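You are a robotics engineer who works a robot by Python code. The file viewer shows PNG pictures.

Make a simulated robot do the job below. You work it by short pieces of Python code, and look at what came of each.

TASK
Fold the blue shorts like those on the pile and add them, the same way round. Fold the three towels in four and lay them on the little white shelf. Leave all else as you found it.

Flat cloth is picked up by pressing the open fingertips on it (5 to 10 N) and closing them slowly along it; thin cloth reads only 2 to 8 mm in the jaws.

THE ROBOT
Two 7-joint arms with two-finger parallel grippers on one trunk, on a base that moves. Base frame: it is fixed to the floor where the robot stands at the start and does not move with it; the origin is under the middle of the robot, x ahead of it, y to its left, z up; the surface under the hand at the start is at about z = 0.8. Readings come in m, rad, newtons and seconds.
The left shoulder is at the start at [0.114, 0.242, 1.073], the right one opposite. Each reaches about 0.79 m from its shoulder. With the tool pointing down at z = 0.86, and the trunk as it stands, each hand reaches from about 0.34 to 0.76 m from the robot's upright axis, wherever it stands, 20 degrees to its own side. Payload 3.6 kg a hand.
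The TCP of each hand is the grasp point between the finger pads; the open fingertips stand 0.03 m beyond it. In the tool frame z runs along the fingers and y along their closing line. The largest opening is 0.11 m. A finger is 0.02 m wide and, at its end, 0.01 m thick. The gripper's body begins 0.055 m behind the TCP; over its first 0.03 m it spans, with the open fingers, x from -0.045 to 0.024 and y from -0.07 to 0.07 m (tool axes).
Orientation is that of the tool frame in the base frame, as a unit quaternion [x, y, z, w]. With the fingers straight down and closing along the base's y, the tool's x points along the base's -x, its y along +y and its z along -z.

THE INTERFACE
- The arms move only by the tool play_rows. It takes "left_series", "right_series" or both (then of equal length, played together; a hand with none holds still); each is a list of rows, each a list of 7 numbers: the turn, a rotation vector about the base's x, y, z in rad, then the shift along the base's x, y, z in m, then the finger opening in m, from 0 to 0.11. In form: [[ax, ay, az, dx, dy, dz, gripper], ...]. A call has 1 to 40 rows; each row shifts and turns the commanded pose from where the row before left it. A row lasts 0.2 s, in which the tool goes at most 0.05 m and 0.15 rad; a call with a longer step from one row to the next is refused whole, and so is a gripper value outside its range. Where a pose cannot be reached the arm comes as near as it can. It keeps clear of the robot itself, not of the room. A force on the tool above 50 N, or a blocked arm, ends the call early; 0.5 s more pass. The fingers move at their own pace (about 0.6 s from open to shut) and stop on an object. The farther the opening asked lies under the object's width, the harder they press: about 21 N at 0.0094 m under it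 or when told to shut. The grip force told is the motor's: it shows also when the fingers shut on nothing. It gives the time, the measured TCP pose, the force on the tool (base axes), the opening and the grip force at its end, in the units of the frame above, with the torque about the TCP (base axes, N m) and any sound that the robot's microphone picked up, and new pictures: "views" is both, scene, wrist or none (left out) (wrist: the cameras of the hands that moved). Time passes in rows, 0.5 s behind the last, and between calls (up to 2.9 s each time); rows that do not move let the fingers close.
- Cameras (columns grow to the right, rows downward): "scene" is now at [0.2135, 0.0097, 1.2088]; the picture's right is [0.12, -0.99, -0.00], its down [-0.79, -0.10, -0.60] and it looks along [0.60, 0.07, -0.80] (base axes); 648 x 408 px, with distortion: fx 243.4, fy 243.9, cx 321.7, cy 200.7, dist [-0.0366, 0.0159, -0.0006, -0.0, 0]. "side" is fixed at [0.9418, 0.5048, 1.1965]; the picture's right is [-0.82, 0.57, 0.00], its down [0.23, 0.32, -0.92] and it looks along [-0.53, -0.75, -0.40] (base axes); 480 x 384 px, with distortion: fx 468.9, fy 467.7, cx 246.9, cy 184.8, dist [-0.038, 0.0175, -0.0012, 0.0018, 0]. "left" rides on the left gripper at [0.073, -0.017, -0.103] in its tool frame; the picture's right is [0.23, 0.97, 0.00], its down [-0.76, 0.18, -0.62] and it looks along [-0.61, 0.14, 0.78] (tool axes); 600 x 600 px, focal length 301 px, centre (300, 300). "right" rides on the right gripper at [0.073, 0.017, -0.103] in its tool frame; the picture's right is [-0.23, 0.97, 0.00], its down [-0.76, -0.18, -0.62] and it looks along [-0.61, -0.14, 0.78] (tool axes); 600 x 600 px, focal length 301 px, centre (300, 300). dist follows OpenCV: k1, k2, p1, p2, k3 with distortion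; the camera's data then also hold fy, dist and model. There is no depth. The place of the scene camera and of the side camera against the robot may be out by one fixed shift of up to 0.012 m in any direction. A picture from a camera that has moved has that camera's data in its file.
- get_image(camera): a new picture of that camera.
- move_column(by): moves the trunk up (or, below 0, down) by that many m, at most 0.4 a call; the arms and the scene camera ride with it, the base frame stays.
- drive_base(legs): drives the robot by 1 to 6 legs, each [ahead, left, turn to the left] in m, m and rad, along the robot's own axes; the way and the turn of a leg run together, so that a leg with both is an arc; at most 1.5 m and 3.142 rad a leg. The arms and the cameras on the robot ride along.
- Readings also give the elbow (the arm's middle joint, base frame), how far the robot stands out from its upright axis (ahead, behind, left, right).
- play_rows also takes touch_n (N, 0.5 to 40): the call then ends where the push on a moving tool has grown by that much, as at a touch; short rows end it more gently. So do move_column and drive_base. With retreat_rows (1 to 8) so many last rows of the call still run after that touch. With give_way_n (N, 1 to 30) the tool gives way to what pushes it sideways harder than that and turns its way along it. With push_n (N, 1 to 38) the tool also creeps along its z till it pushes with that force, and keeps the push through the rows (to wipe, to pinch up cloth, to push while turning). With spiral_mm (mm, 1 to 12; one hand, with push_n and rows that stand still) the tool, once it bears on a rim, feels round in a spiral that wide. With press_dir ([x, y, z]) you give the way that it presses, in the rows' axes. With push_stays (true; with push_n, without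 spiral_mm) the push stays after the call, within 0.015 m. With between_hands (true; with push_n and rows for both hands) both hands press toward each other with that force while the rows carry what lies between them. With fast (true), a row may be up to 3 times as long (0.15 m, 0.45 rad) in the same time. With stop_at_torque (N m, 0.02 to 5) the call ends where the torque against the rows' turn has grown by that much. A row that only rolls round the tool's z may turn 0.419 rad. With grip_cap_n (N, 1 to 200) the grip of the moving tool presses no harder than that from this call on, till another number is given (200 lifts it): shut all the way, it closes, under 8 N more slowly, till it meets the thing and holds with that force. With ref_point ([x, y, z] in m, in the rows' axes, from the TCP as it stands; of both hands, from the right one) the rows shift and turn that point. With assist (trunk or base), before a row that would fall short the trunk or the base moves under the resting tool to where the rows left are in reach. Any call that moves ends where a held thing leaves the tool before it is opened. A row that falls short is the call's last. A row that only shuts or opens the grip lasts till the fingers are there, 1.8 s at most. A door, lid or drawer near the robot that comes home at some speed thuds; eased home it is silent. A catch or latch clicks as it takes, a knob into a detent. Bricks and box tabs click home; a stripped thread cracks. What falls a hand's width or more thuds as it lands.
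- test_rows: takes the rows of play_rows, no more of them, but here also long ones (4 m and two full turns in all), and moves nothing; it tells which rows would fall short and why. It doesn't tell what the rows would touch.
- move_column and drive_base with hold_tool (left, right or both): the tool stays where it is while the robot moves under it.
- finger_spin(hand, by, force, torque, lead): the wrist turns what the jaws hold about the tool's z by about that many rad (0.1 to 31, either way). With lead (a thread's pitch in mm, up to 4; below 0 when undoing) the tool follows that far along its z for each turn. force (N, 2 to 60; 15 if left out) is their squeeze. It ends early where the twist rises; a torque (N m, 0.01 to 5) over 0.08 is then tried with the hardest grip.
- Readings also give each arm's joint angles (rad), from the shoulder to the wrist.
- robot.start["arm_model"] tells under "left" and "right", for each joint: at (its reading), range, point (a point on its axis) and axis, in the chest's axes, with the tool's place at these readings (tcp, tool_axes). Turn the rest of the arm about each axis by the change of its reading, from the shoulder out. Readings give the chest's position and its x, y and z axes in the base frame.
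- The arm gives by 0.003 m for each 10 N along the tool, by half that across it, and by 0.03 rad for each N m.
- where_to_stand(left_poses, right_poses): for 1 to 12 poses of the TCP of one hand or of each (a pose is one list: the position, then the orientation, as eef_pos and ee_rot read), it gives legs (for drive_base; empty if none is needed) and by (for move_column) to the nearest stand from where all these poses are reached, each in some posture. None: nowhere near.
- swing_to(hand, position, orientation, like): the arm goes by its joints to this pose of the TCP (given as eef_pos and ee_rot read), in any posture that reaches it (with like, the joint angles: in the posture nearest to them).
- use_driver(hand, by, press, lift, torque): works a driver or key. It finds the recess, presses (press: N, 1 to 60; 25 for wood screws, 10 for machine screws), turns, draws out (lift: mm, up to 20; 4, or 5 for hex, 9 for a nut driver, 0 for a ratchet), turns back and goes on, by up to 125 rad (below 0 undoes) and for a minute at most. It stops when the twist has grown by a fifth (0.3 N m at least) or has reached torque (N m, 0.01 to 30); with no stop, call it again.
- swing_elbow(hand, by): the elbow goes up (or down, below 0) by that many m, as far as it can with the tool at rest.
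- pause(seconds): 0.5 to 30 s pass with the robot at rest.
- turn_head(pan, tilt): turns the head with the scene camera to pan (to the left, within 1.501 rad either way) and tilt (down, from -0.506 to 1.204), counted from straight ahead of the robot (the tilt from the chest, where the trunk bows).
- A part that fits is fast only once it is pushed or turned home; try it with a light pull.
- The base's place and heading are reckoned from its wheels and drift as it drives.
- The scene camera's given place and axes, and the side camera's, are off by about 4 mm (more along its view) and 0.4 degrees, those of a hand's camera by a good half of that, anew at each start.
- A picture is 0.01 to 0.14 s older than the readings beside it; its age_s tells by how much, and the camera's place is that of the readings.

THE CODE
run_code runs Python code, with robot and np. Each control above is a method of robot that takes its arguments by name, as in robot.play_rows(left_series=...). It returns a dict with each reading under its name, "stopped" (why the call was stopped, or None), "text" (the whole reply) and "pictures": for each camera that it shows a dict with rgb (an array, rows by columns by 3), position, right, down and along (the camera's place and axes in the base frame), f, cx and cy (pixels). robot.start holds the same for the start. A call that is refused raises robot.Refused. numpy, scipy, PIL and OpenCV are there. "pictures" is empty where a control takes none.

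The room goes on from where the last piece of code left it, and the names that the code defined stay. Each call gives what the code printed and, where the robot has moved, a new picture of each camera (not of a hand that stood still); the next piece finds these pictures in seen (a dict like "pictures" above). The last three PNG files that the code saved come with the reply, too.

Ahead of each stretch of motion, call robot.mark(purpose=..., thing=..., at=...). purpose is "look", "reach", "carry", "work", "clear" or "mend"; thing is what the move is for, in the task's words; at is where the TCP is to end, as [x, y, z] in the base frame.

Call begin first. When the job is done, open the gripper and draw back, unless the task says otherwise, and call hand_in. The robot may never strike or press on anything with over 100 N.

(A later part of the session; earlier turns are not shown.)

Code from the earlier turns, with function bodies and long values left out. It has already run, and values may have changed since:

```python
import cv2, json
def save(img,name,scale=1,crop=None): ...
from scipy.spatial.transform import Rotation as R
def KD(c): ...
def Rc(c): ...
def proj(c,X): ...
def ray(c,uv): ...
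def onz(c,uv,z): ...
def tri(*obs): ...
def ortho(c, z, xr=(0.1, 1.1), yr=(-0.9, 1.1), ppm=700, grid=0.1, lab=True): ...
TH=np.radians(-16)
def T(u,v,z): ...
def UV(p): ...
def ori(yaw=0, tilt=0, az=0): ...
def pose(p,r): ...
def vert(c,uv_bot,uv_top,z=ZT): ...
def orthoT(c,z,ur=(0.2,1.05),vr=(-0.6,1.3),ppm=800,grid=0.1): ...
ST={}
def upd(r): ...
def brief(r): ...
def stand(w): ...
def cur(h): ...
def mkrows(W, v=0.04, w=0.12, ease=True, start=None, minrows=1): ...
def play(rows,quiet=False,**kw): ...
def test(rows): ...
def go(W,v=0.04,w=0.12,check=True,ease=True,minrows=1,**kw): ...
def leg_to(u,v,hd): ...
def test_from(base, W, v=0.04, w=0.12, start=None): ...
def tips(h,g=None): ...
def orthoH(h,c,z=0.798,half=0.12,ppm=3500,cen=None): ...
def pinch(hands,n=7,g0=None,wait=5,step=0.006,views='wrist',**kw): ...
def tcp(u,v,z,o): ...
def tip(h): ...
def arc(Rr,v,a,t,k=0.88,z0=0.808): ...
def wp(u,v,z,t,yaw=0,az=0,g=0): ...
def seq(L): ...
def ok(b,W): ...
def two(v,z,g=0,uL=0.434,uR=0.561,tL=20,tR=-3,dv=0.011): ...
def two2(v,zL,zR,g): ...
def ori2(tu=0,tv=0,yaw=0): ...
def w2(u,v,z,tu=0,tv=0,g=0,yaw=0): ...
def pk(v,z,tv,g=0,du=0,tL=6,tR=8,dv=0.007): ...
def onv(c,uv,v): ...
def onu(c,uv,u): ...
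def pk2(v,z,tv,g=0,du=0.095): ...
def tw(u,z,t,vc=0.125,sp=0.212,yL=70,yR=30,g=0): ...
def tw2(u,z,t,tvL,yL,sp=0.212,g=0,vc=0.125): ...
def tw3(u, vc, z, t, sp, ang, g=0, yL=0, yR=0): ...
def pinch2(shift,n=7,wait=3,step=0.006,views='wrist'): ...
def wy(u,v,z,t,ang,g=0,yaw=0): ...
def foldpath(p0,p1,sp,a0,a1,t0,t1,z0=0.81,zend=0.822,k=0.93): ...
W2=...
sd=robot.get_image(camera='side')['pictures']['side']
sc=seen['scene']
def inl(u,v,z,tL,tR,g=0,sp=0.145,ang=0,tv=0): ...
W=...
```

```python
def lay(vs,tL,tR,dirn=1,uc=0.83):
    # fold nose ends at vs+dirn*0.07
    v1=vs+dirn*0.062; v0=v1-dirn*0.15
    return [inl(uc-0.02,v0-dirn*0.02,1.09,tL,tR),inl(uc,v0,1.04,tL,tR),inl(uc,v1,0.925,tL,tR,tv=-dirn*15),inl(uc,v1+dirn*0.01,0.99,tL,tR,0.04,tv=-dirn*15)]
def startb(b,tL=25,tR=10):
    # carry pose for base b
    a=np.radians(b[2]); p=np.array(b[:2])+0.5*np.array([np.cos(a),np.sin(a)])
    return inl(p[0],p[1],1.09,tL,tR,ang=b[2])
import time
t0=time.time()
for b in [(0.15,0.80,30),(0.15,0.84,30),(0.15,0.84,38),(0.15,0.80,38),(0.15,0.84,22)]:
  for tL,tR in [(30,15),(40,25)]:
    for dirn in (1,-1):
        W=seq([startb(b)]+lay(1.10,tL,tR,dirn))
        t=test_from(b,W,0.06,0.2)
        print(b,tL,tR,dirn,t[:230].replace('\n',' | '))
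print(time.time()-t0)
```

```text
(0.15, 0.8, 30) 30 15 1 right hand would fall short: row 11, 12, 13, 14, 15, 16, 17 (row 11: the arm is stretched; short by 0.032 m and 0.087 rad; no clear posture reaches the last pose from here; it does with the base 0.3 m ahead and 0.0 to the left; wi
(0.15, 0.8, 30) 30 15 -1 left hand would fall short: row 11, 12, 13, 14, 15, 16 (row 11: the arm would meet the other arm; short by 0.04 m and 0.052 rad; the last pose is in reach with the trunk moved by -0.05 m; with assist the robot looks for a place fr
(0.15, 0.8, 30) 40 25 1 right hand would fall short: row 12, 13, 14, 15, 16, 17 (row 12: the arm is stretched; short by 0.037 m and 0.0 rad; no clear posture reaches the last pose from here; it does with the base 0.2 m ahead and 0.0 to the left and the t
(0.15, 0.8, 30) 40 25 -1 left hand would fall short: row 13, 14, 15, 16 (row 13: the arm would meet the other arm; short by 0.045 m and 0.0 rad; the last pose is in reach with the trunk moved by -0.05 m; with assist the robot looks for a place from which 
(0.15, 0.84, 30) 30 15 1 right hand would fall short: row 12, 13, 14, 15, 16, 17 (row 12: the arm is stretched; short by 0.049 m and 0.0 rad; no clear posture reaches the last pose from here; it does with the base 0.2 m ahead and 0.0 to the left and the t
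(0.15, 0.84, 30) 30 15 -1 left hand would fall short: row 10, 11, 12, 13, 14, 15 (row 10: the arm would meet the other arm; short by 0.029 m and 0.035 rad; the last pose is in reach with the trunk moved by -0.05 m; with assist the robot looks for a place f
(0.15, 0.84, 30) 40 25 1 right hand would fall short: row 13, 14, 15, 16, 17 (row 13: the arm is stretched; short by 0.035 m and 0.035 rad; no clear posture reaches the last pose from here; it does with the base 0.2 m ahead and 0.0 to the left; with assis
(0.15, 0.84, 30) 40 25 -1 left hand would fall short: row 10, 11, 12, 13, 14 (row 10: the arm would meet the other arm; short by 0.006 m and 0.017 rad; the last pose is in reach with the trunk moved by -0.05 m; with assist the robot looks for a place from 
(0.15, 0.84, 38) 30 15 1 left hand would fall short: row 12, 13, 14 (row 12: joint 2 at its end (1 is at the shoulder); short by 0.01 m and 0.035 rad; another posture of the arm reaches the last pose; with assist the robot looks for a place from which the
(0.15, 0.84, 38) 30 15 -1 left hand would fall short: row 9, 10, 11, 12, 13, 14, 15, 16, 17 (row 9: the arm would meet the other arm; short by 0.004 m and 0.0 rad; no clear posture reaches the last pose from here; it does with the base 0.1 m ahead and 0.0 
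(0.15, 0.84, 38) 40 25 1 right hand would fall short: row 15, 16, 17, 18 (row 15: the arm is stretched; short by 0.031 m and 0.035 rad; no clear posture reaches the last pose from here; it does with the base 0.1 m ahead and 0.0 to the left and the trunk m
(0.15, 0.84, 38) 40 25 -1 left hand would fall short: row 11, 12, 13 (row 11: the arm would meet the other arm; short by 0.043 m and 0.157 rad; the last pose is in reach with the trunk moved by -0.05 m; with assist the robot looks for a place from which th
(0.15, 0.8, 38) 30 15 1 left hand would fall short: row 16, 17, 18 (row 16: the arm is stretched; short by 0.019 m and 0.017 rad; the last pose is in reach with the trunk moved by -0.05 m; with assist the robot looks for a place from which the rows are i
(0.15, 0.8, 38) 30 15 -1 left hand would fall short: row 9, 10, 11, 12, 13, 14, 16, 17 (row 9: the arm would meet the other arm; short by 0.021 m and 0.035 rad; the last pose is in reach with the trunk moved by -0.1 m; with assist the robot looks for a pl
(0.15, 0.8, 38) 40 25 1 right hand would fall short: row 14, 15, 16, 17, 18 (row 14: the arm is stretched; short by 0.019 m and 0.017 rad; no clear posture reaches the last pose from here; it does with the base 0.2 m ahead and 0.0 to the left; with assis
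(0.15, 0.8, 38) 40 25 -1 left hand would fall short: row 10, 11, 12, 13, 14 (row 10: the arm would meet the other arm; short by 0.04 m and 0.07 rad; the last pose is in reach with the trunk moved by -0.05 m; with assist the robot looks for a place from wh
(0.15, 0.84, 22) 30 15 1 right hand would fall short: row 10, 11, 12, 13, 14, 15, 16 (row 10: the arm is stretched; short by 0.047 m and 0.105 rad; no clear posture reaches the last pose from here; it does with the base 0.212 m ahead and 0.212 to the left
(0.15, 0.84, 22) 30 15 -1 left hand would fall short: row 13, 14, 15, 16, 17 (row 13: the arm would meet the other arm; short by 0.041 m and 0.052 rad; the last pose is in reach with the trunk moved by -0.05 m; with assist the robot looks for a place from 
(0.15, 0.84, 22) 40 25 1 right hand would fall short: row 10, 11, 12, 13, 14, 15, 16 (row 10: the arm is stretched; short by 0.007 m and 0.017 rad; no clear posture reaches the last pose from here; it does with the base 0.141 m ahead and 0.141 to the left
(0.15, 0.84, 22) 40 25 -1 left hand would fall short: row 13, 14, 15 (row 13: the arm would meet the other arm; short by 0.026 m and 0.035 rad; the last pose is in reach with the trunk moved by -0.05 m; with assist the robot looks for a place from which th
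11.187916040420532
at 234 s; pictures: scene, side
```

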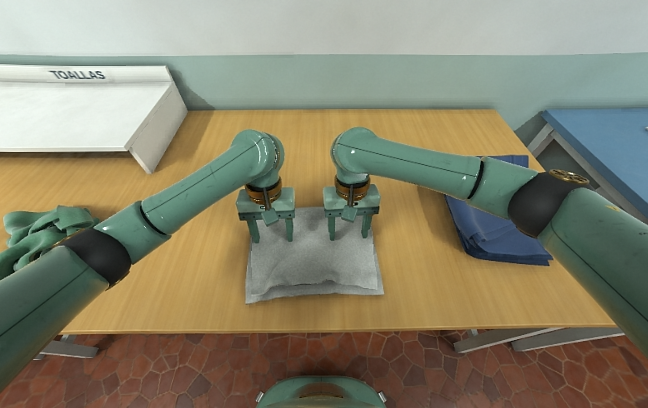

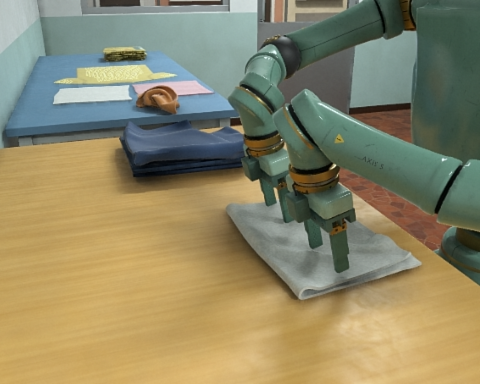

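```python
res=[]
for b in [(0.15,0.70,10),(0.15,0.66,20),(0.15,0.72,20),(0.15,0.60,20),(0.15,0.58,30),(0.15,0.64,30),(0.15,0.52,38)]:
  for tL,tR in [(30,15),(40,25),(48,30)]:
    for dirn in (1,):
        W=seq([startb(b)]+lay(0.725,tL,tR,dirn))
        t=test_from(b,W,0.06,0.2)
        print(b,tL,tR,dirn,t[:130].replace('\n',' | '))
```

```text
(0.15, 0.7, 10) 30 15 1 right hand would fall short: row 12, 13, 14, 15, 16, 17 (row 12: the arm would meet the other arm; short by 0.028 m and 0.0 rad; n
(0.15, 0.7, 10) 40 25 1 right hand would fall short: row 13, 14, 15, 16 (row 13: the arm is stretched; short by 0.014 m and 0.017 rad; no clear posture re
(0.15, 0.7, 10) 48 30 1 right hand would fall short: row 15, 16, 17 (row 15: the arm is stretched; short by 0.045 m and 0.052 rad; the last pose is in rea
(0.15, 0.66, 20) 30 15 1 left hand would fall short: row 12, 13 (row 12: joint 2 at its end (1 is at the shoulder); short by 0.037 m and 0.087 rad; the las
(0.15, 0.66, 20) 40 25 1 right hand would fall short: row 16, 17, 18 (row 16: the arm is stretched; short by 0.028 m and 0.035 rad; the last pose is in rea
(0.15, 0.66, 20) 48 30 1 right hand would fall short: row 16, 17, 18 (row 16: the arm is stretched; short by 0.003 m and 0.0 rad; the last pose is in reach
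(0.15, 0.72, 20) 30 15 1 left hand would fall short: row 11, 12, 13, 14, 15 (row 11: joint 2 at its end (1 is at the shoulder); short by 0.014 m and 0.017 
(0.15, 0.72, 20) 40 25 1 left hand would fall short: row 11, 12, 13, 14 (row 11: joint 2 at its end (1 is at the shoulder); short by 0.028 m and 0.035 rad;
(0.15, 0.72, 20) 48 30 1 left hand would fall short: row 12, 13, 14, 15 (row 12: joint 2 at its end (1 is at the shoulder); short by 0.037 m and 0.07 rad; 
(0.15, 0.6, 20) 30 15 1 right hand would fall short: row 13, 14, 15, 16, 17 (row 13: the arm is stretched; short by 0.046 m and 0.052 rad; no clear postur
(0.15, 0.6, 20) 40 25 1 right hand would fall short: row 14, 15, 16, 17 (row 14: the arm is stretched; short by 0.033 m and 0.035 rad; no clear posture re
(0.15, 0.6, 20) 48 30 1 right hand would fall short: row 14, 15, 16, 17 (row 14: the arm is stretched; short by 0.005 m and 0.0 rad; no clear posture reac
(0.15, 0.58, 30) 30 15 1 left hand would fall short: row 12, 13, 14 (row 12: joint 2 at its end (1 is at the shoulder); short by 0.037 m and 0.14 rad; the 
(0.15, 0.58, 30) 40 25 1 right hand would fall short: row 16, 17, 18 (row 16: the arm is stretched; short by 0.029 m and 0.035 rad; the last pose is in rea
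(0.15, 0.58, 30) 48 30 1 right hand would fall short: row 16, 17, 18 (row 16: the arm is stretched; short by 0.007 m and 0.0 rad; the last pose is in reach
(0.15, 0.64, 30) 30 15 1 left hand would fall short: row 11, 12, 13, 14, 15, 16 (row 11: joint 2 at its end (1 is at the shoulder); short by 0.01 m and 0.0
(0.15, 0.64, 30) 40 25 1 left hand would fall short: row 12, 13, 14, 15 (row 12: joint 2 at its end (1 is at the shoulder); short by 0.037 m and 0.07 rad; 
(0.15, 0.64, 30) 48 30 1 left hand would fall short: row 12, 13, 14, 15 (row 12: joint 2 at its end (1 is at the shoulder); short by 0.027 m and 0.052 rad;
(0.15, 0.52, 38) 30 15 1 left hand would fall short: row 12, 13, 14, 15, 16 (row 12: joint 2 at its end (1 is at the shoulder); short by 0.017 m and 0.035 
(0.15, 0.52, 38) 40 25 1 left hand would fall short: row 13, 14 (row 13: joint 2 at its end (1 is at the shoulder); short by 0.021 m and 0.087 rad; the las
(0.15, 0.52, 38) 48 30 1 right hand would fall short: row 17, 18, 19 (row 17: the arm is stretched; short by 0.018 m and 0.017 rad; the last pose is in rea
at 234 s; pictures: scene, side
```

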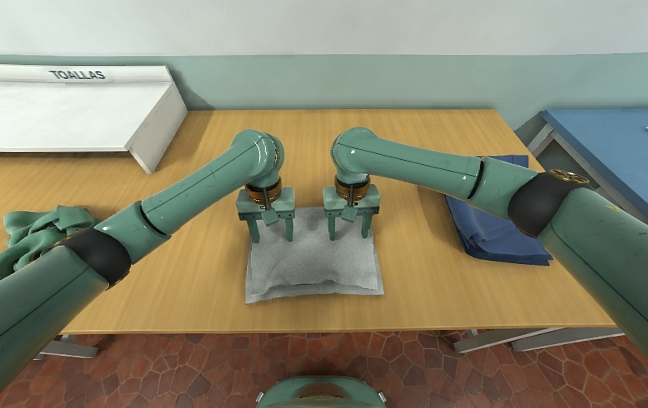

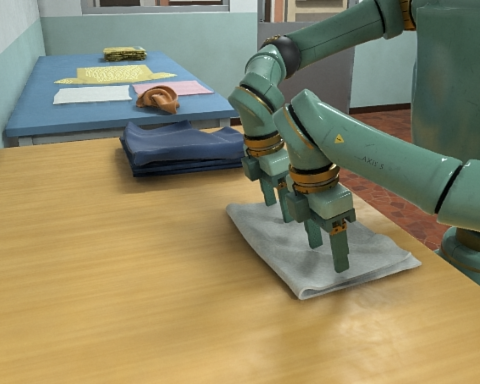

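```python
for b in [(0.15,0.66,20),(0.16,0.67,20),(0.16,0.69,15)]:
  for tL,tR in [(35,20),(40,25)]:
    W=seq([startb(b),inl(0.82,0.745,0.97,tL,tR,sp=0.142),inl(0.82,0.785,0.922,tL,tR,sp=0.142,tv=-5),inl(0.80,0.785,0.975,tL+3,tR+3,0.04,sp=0.142)])
    print(b,tL,tR,test_from(b,W,0.06,0.2)[:130])
W=seq([{'left':w2(0.41,0.205,0.855,6,0,0.06),'right':w2(0.485,0.05,0.855,-3,0,0.06)},{'left':w2(0.372,0.15,0.85,20,0,0.055),'right':w2(0.508,0.09,0.85,6,0,0.055)},inl(0.437,0.114,0.838,25,10,0.052,sp=0.142,ang=4)])
print(test(mkrows({h:W[h]+seq([inl(0.437,0.114,0.812,25,10,0.052,sp=0.142,ang=4)])[h] for h in W})))
robot.mark(purpose='reach',thing='grey towel',at=list(map(float,W['left'][-1][0])))
r=go(W,v=0.03,w=0.13,views='both')
P=r['pictures']
save(np.hstack([orthoH('left',P['left'],0.81,0.19,2000,cen=(0.42,0.115)),orthoH('right',P['right'],0.81,0.19,2000,cen=(0.42,0.115))]),'w.png')
```

```text
(0.15, 0.66, 20) 35 20 every row is in reach
(0.15, 0.66, 20) 40 25 every row is in reach
(0.16, 0.67, 20) 35 20 every row is in reach
(0.16, 0.67, 20) 40 25 every row is in reach
(0.16, 0.69, 15) 35 20 every row is in reach
(0.16, 0.69, 15) 40 25 every row is in reach
every row is in reach
t=236.1 stop=None
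 left uvz=[0.3544 0.1078 0.8634] F=[0.2 0.7 0. ] w=0.0517 gf=0.1
 right uvz=[0.5024 0.1186 0.8655] F=[0.6 0.  0.1] w=0.0526 gf=0.0
 base uv=[-0.0029  0.0993] head=0.6 chest=[0.0816, 0.0815, 1.176]
 left joints allow a turn about the tool's z of: [5.76, -0.349]
 right joints allow a turn about the tool's z of: [1.222, -4.712]
at 236 s; pictures: scene, right, left, side, w.png
```

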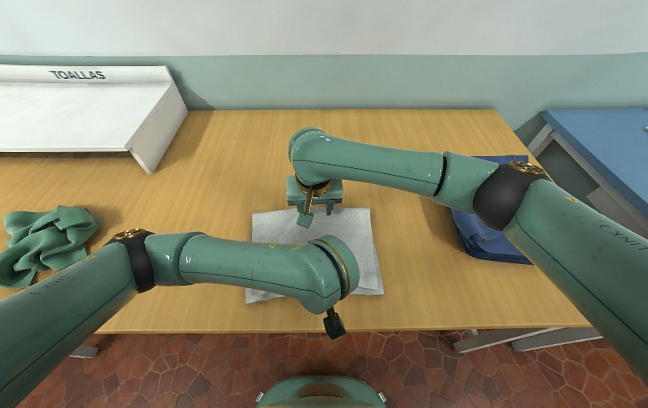

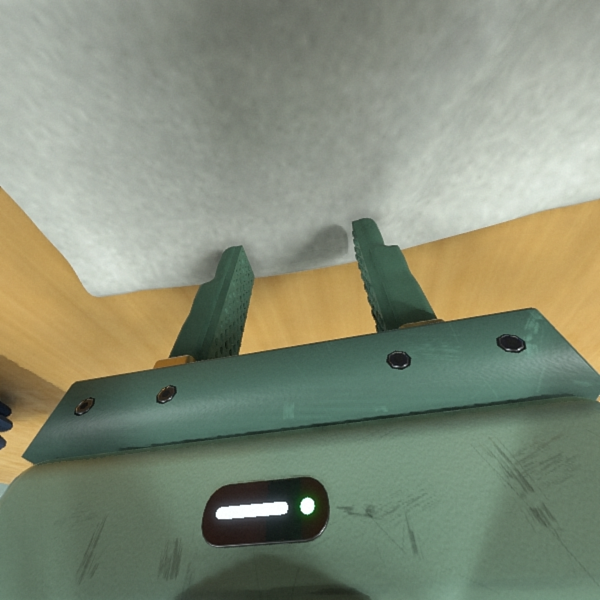

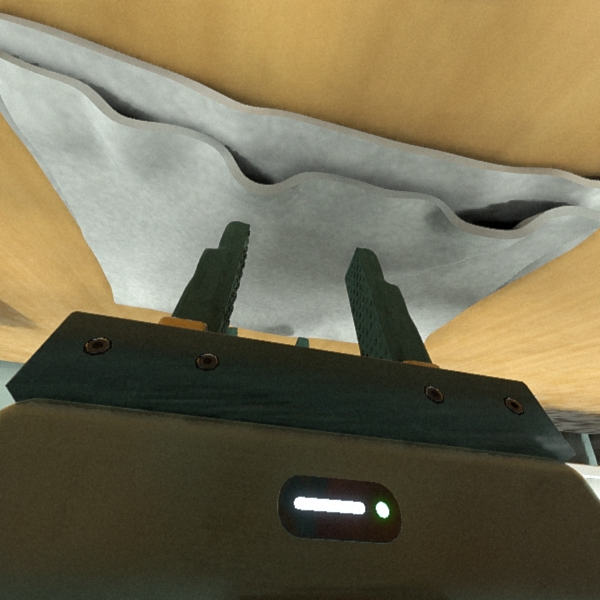

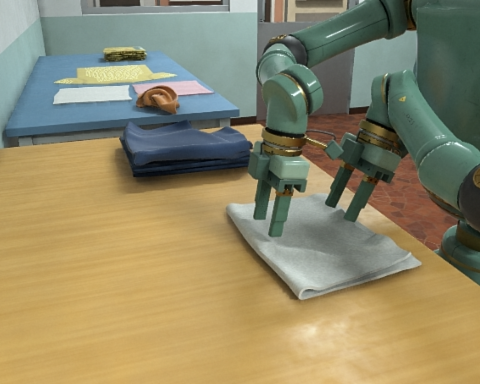

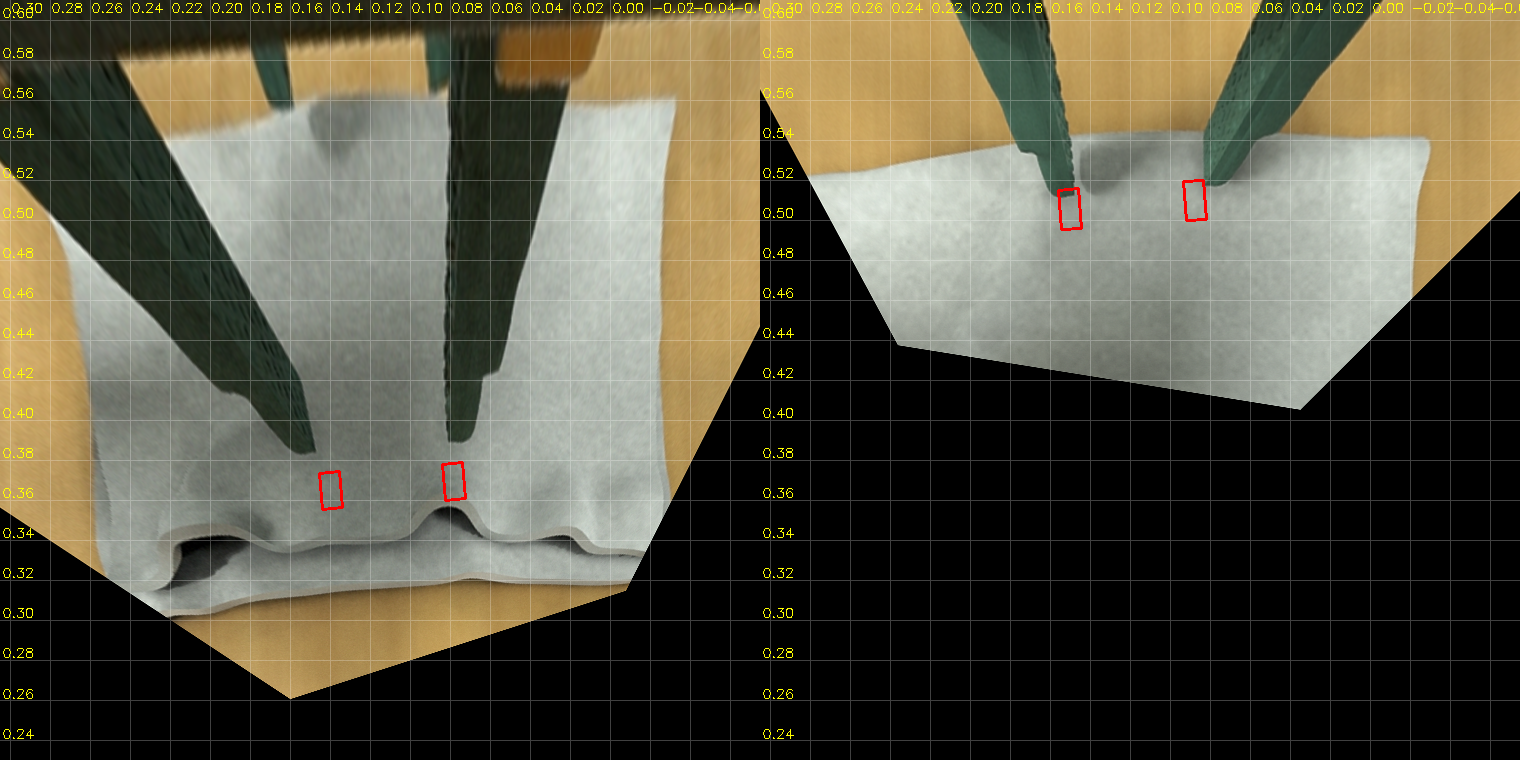

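```python
W=seq([inl(0.437,0.114,0.818,25,10,0.052,sp=0.142,ang=4)])
robot.mark(purpose='reach',thing='grey towel',at=list(map(float,W['left'][-1][0])))
go(W,v=0.015,quiet=True)
r=pinch(['left','right'],n=7,wait=3,views='wrist')
print(tip('left'),tip('right'))
```

```text
t=240.5 stop=None
 left uvz=[0.3539 0.108  0.8394] F=[0.  1.5 7.3] w=0.0127 gf=19.1
 right uvz=[0.503  0.1187 0.84  ] F=[ 1.3 -1.2  8.3] w=0.0113 gf=20.6
 base uv=[-0.0029  0.0993] head=0.6 chest=[0.0806, 0.0817, 1.1762]
 left_mean force: [0.37, 0.45, 5.55]
 right_mean force: [0.71, 0.09, 5.52]
 left joints allow a turn about the tool's z of: [5.76, -1.222]
 right joints allow a turn about the tool's z of: [1.222, -4.712]
[0.3659 0.1088 0.8141] [0.508  0.1191 0.8125]
at 241 s; pictures: scene, right, left, side
```

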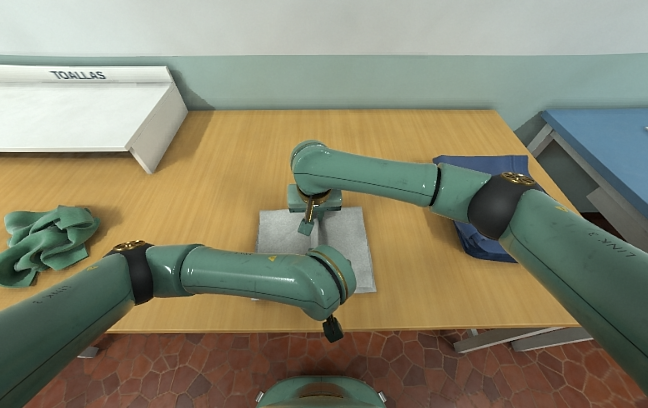

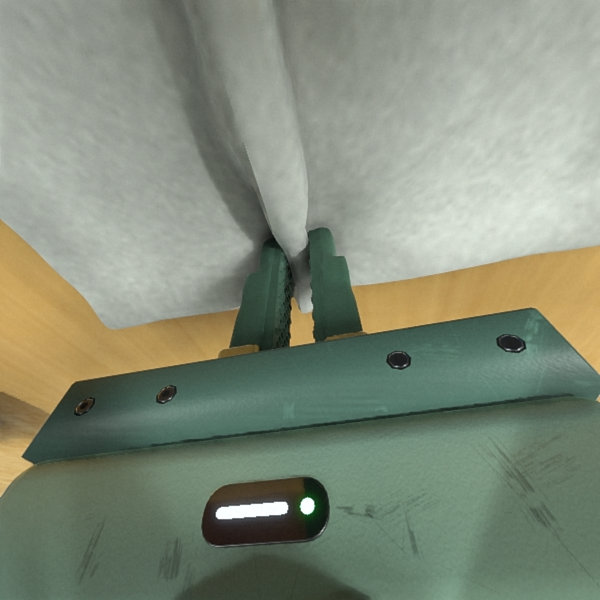

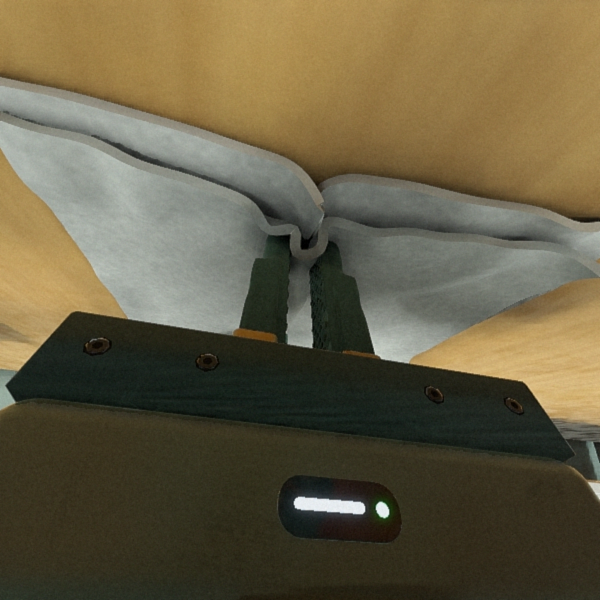

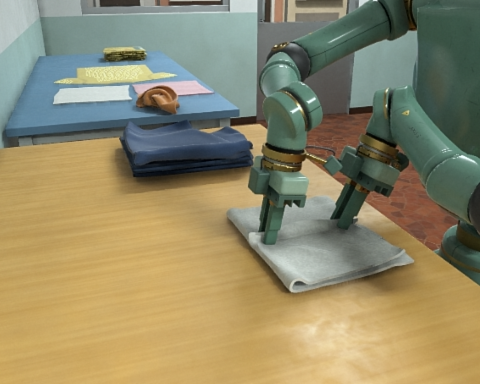

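```python
W=seq([inl(0.437,0.114,0.87,25,10,0,sp=0.142,ang=4),inl(0.44,0.114,0.96,26,11,0,sp=0.142,ang=4),inl(0.47,0.10,1.03,29,14,0,sp=0.142,ang=0)])
robot.mark(purpose='work',thing='grey towel: second fold',at=list(map(float,W['left'][-1][0])))
r=go(W,v=0.025,views='wrist')
sd=robot.get_image(camera='side')['pictures']['side']
save(sd['rgb'][40:260,180:420],'side.png',4)
```

```text
t=243.2 stop=None
 left uvz=[0.3854 0.1007 1.0519] F=[ 0.2  0.4 -0.3] w=0.0122 gf=18.0
 right uvz=[0.5341 0.1    1.0544] F=[0.7 0.2 0.1] w=0.0109 gf=20.3
 base uv=[-0.0029  0.0993] head=0.6 chest=[0.0814, 0.0813, 1.1763]
 left joints allow a turn about the tool's z of: [6.109, -0.349]
 right joints allow a turn about the tool's z of: [1.745, -5.236]
at 244 s; pictures: scene, right, left, side, side.png
```

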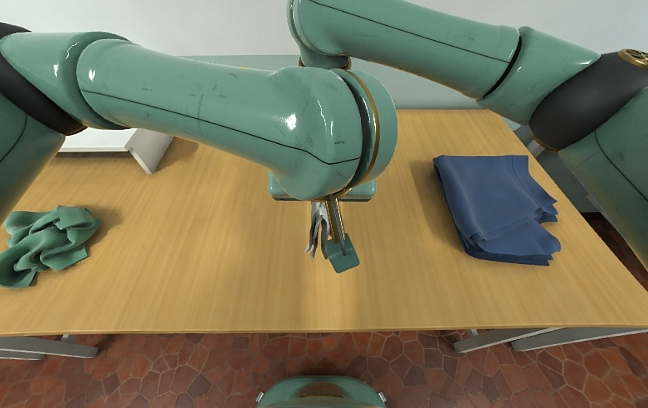

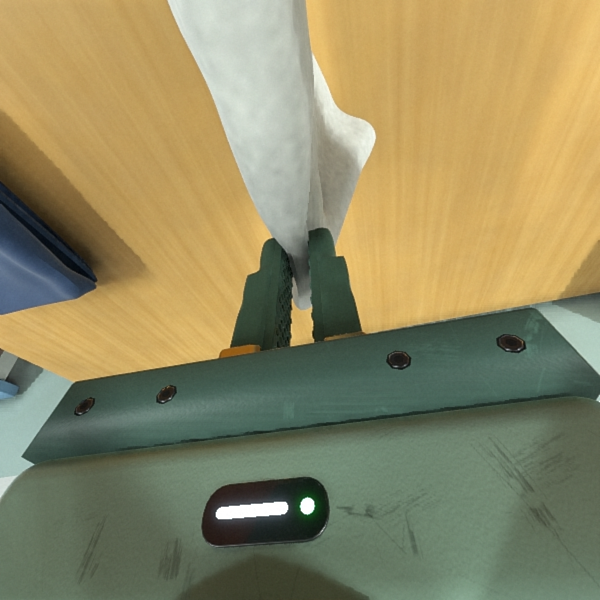

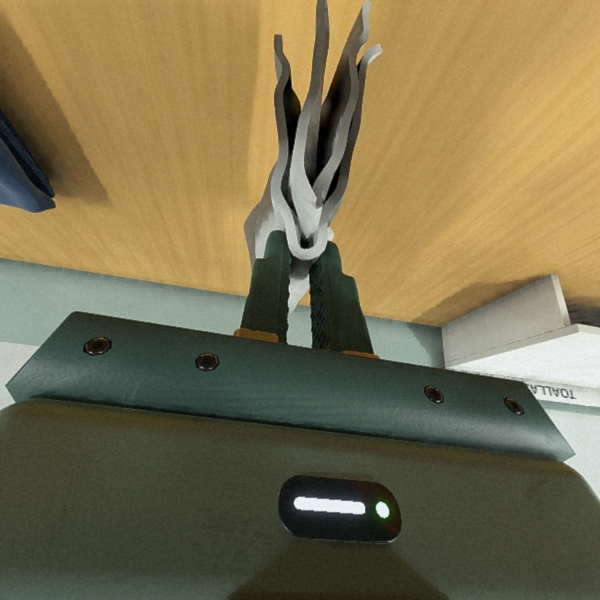

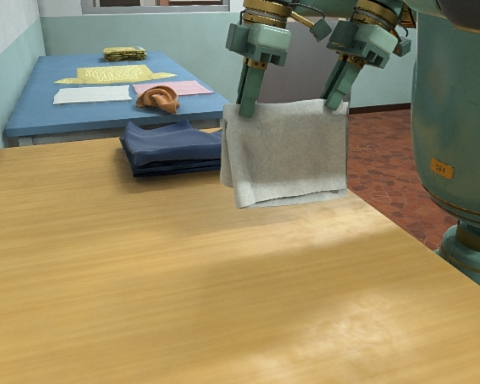

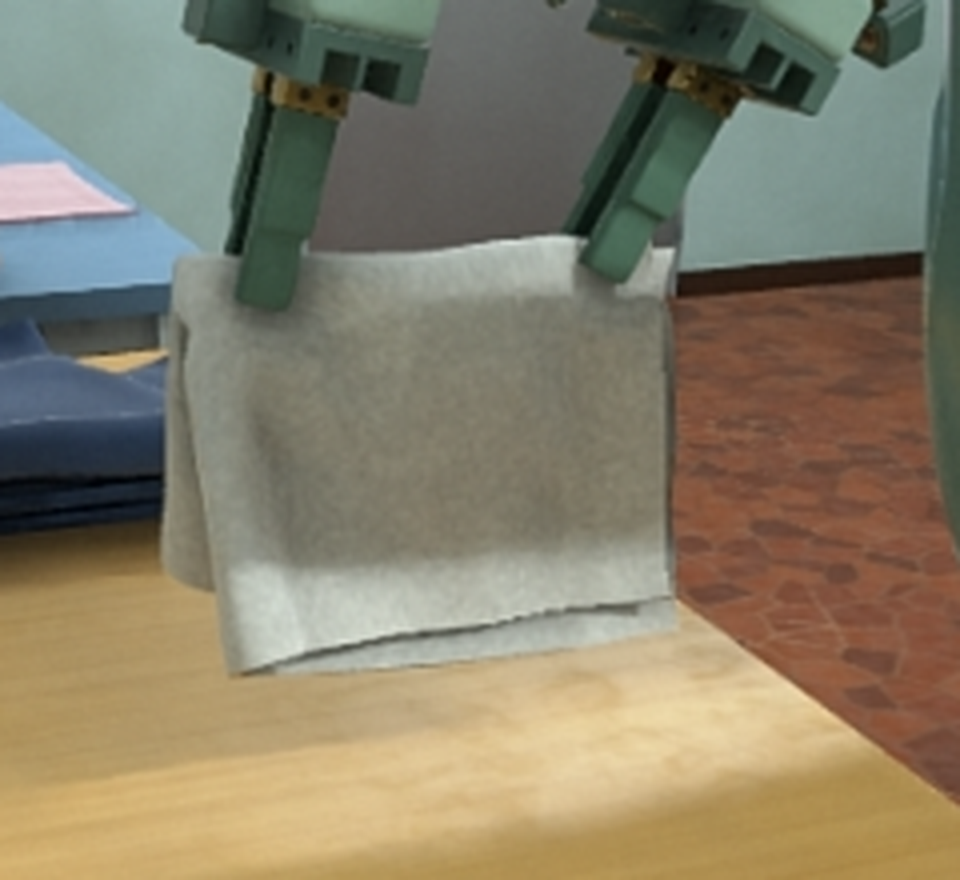

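```python
def basepose():
    x,y,h=ST['robot x, y, heading']; q=UV([x,y,0]); return np.array([q[0],q[1],np.degrees(h-TH)])
def rebase(W,b):
    # waypoints meant for base b, expressed for the base as it stands now
    x,y,h=ST['robot x, y, heading']; pb=T(b[0],b[1],0); hb=np.radians(b[2])+TH
    Rr=R.from_euler('z',h-hb); f=lambda p:Rr.apply(np.array(p)-pb)+np.array([x,y,0])
    return {k:[(None if p is None else f(p),None if r is None else Rr*r,g) for p,r,g in wp] for k,wp in W.items()}
B=(0.155,0.665,20)
W=rebase(seq([inl(0.82,0.745,0.985,36,21,sp=0.142)]),B)
robot.mark(purpose='carry',thing='grey towel',at=list(map(float,T(0.75,0.785,0.95))))
r=go(W,v=0.035)
r=robot.turn_head(pan=0.35,tilt=0.55); upd(r)
c=r['pictures']['scene']; im=c['rgb'].copy()
q=proj(c,np.array([[0.9418,0.5048,1.1965]]))[0]; print(q)
cv2.circle(im,(int(q[0]),int(q[1])),8,(255,0,0),1)
save(im,'s.png',2)
```

```text
t=247.7 stop=None
 left uvz=[ 0.5688 -0.0173  1.0075] F=[ 0.2  0.1 -0.1] w=0.0120 gf=17.6
 right uvz=[ 0.7086 -0.0669  1.0104] F=[ 0.6  0.2 -0.2] w=0.0085 gf=15.2
 base uv=[-0.0029  0.0993] head=0.6 chest=[0.0816, 0.081, 1.1761]
 left joints allow a turn about the tool's z of: [3.665, -1.745]
 right joints allow a turn about the tool's z of: [1.571, -4.363]
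[202.8691 109.9973]
at 249 s; pictures: scene, right, left, side, s.png
```

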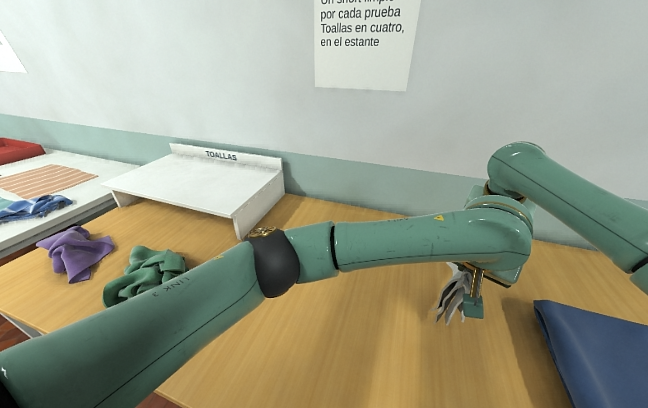

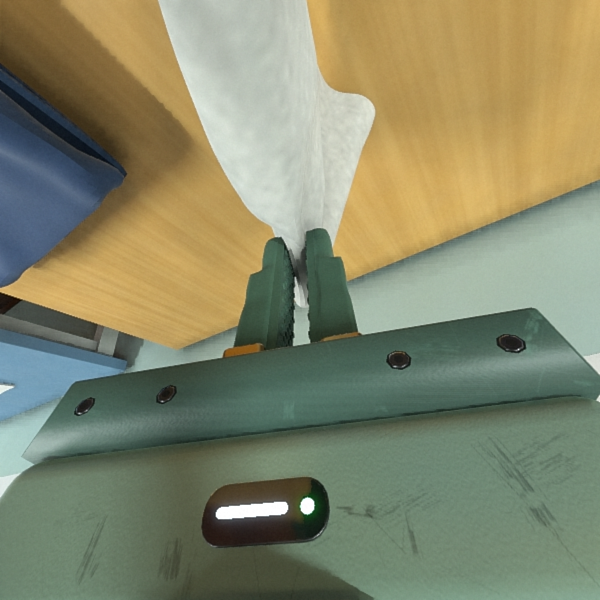

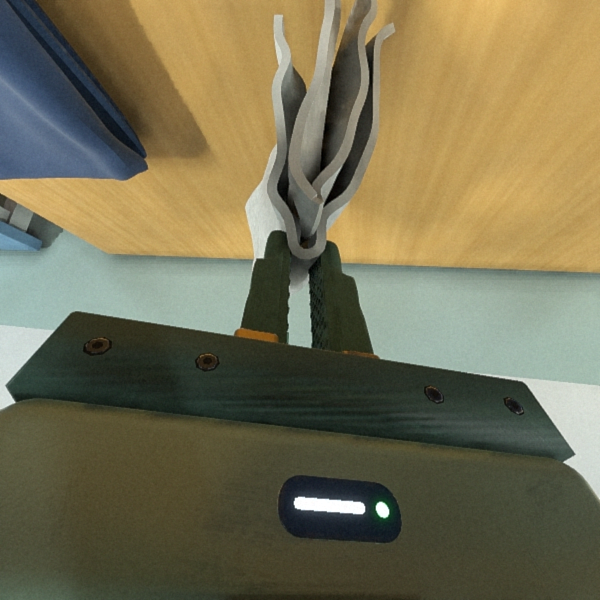

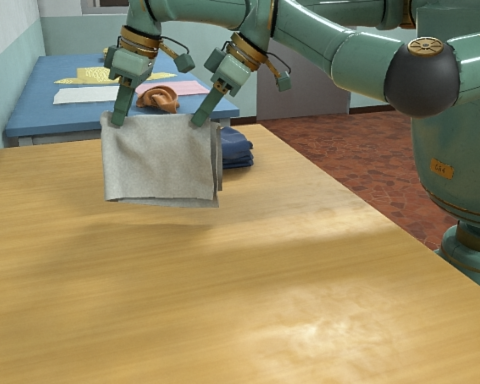

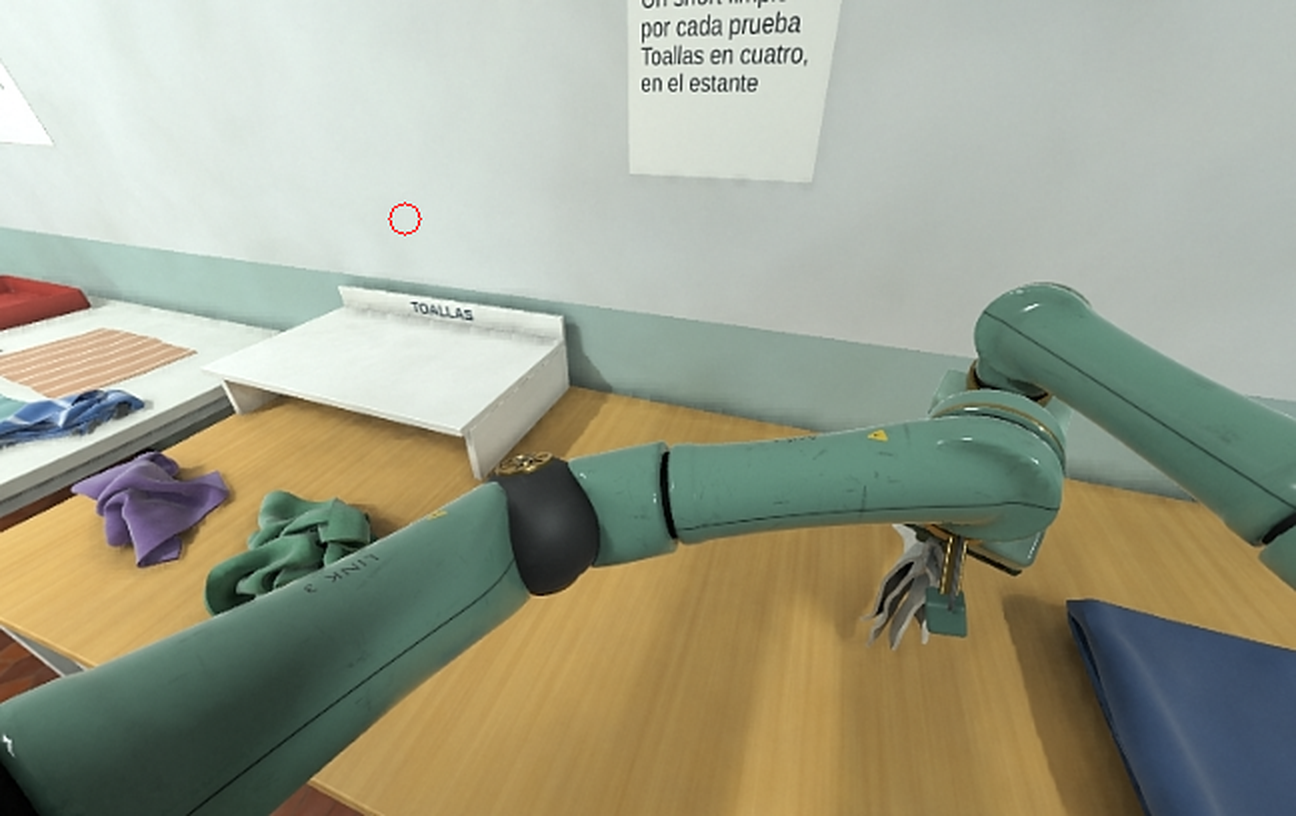

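```python
cS1=c
save(c['rgb'][130:260,85:300],'s.png',6)
for z in (0.89,0.9,0.91):
    print(z,[np.round(UV(onz(c,p,z)),3) for p in [(232.5,215),(101,185),(281,171),(172,153)]])
print(np.round(UV(onz(c,(238,241),0.80)),3))
robot.mark(purpose='carry',thing='grey towel',at=list(map(float,T(0.75,0.785,0.95))))
r=robot.drive_base(legs=[leg_to(0.145,0.42,20)]); upd(r); brief(r)
cS2=r['pictures']['scene']; save(cS2['rgb'],'s2.png',2)
```

```text
0.89 [array([0.683, 0.64 , 0.89 ]), array([0.665, 1.282, 0.89 ]), array([1.041, 0.657, 0.89 ]), array([1.04 , 1.316, 0.89 ])]
0.9 [array([0.672, 0.629, 0.9  ]), array([0.654, 1.257, 0.9  ]), array([1.022, 0.646, 0.9  ]), array([1.021, 1.29 , 0.9  ])]
0.91 [array([0.661, 0.618, 0.91 ]), array([0.643, 1.232, 0.91 ]), array([1.003, 0.634, 0.91 ]), array([1.002, 1.264, 0.91 ])]
[0.663 0.623 0.8  ]
t=253.3 stop=None
 left uvz=[0.7233 0.5049 1.0075] F=[ 0.3  0.4 -0.7] w=0.0120 gf=17.7
 right uvz=[0.8713 0.5072 1.0103] F=[0.5 0.4 0.1] w=0.0085 gf=14.8
 base uv=[0.1475 0.4193] head=20.6 chest=[0.3148, 0.3663, 1.176]
at 254 s; pictures: scene, right, left, side, s.png, s2.png
```

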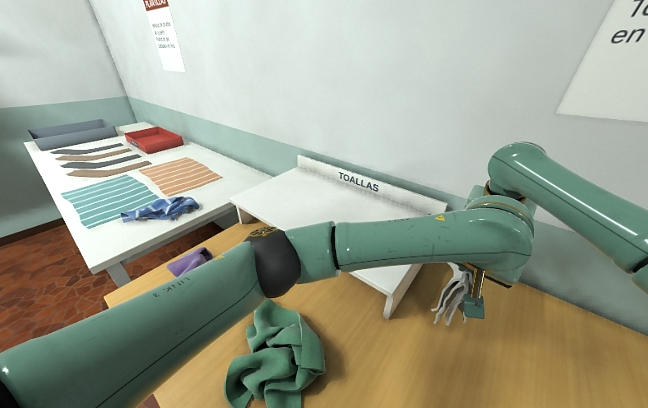

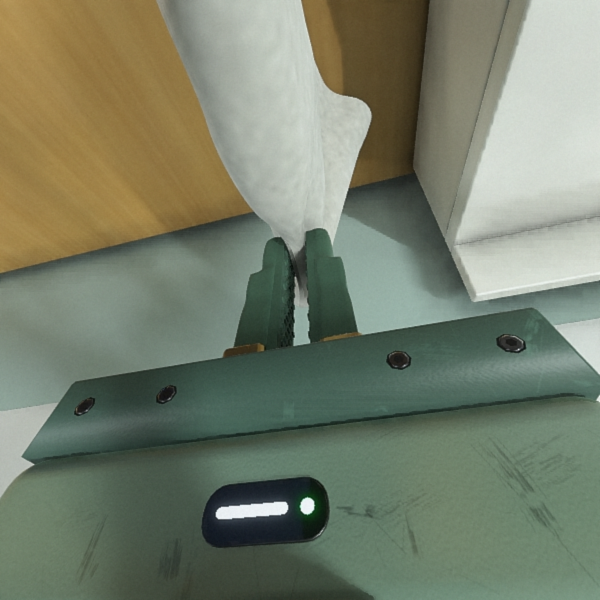

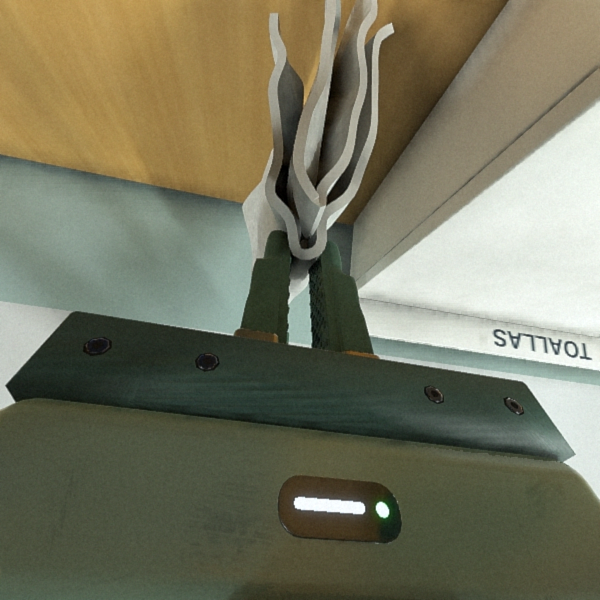

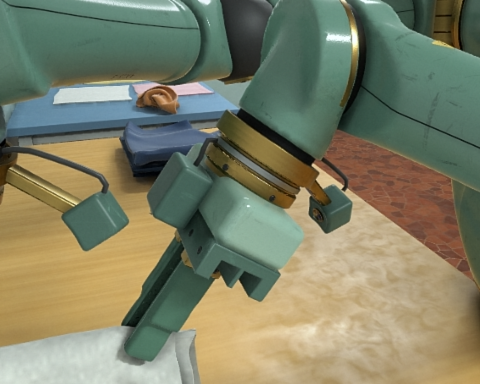

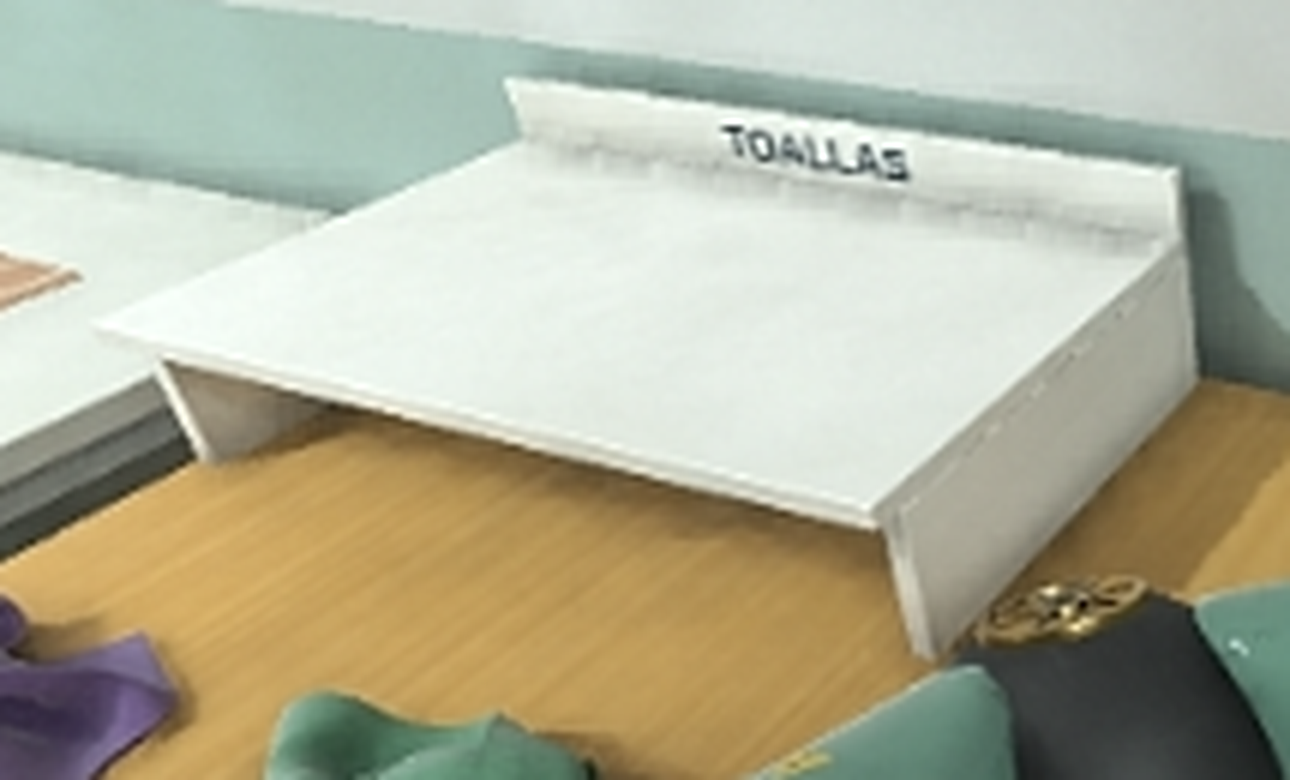

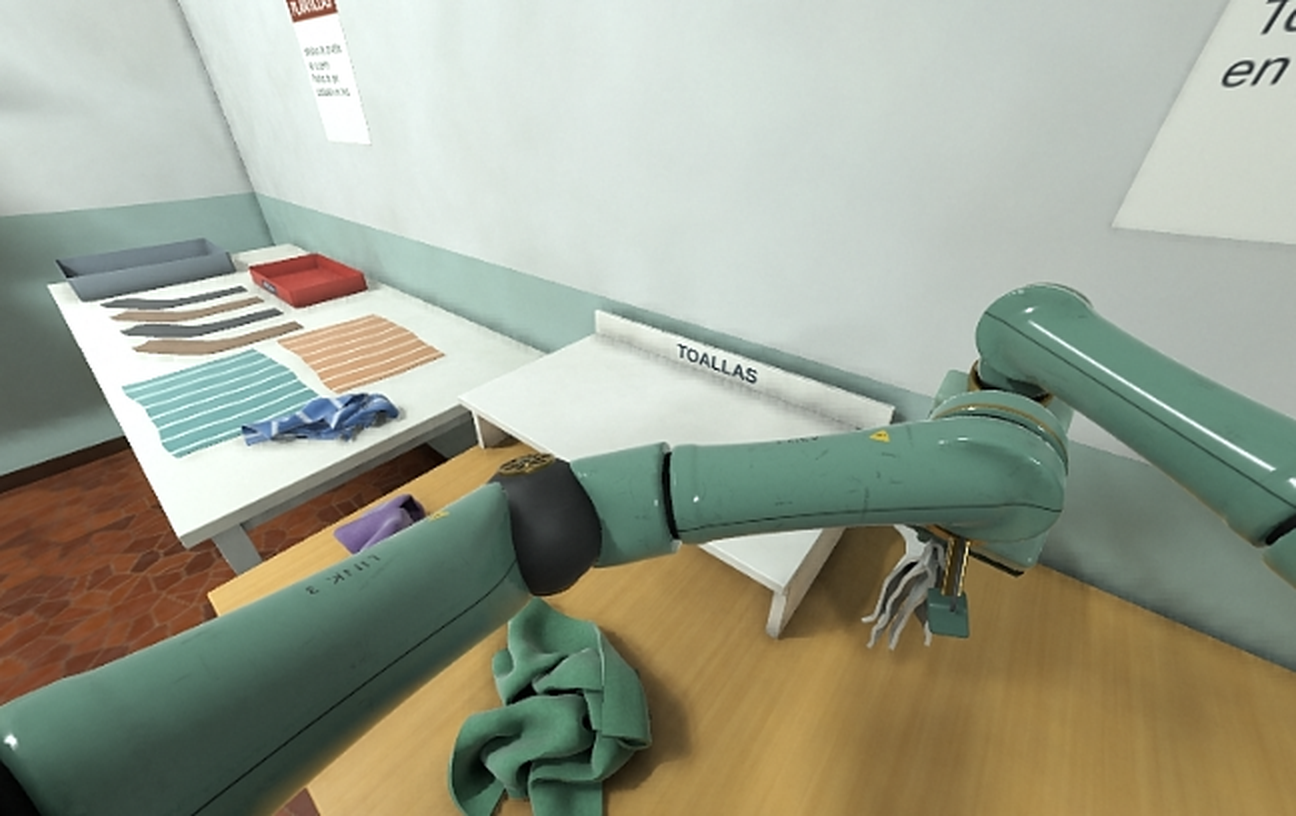

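```python
save(cS2['rgb'][250:340,340:480],'s.png',8)
for nm,a,b in [('front right top',(231.3,215.3),(391.5,293.5)),('front left top',(100.8,184.2),(229.5,198.5)),('back left',(171.8,153),(297.8,166.5)),('leg foot',(239.5,240),(388.5,319)),('board top right',(281.3,158),(446,203.5))]:
    X,e=tri((cS1,a),(cS2,b)); print(nm,np.round(UV(X),3),np.round(e,4))
print(np.round(UV(onz(cS2,(388.5,319),0.80)),3))
for z in (0.89,0.9,0.91): print(z,[np.round(UV(onz(cS2,p,z)),3) for p in [(391.5,293.5),(229.5,198.5),(297.8,166.5)]])
cR=seen['right']; cL=seen['left']
print('right cam foot',np.round(UV(onz(cR,(414,170),0.80)),3))
for z in (0.89,0.9,0.91): print(z,[np.round(UV(onz(cR,p,z)),3) for p in [(457,245),(530,0)]],[np.round(UV(onz(cL,p,z)),3) for p in [(360,295),(600,88)]])
```

```text
front right top [0.655 0.62  0.909] [0.0027 0.0027]
front left top [0.632 1.211 0.921] [0.0025 0.0025]
back left [0.971 1.227 0.923] [0.003 0.003]
leg foot [0.665 0.617 0.805] [0. 0.]
board top right [1.008 0.632 0.964] [0.0037 0.0037]
[0.668 0.618 0.8  ]
0.89 [array([0.667, 0.625, 0.89 ]), array([0.654, 1.262, 0.89 ]), array([1.018, 1.28 , 0.89 ])]
0.9 [array([0.659, 0.623, 0.9  ]), array([0.646, 1.246, 0.9  ]), array([1.002, 1.263, 0.9  ])]
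0.91 [array([0.651, 0.62 , 0.91 ]), array([0.639, 1.23 , 0.91 ]), array([0.986, 1.246, 0.91 ])]
right cam foot [0.999 0.625 0.8  ]
0.89 [array([1.027, 0.646, 0.89 ]), array([0.84 , 0.637, 0.89 ])] [array([1.058, 0.66 , 0.89 ]), array([0.688, 0.632, 0.89 ])]
0.9 [array([1.013, 0.639, 0.9  ]), array([0.837, 0.631, 0.9  ])] [array([1.029, 0.649, 0.9  ]), array([0.683, 0.623, 0.9  ])]
0.91 [array([0.999, 0.633, 0.91 ]), array([0.833, 0.625, 0.91 ])] [array([1.001, 0.638, 0.91 ]), array([0.678, 0.613, 0.91 ])]
at 254 s; pictures: s.png
```

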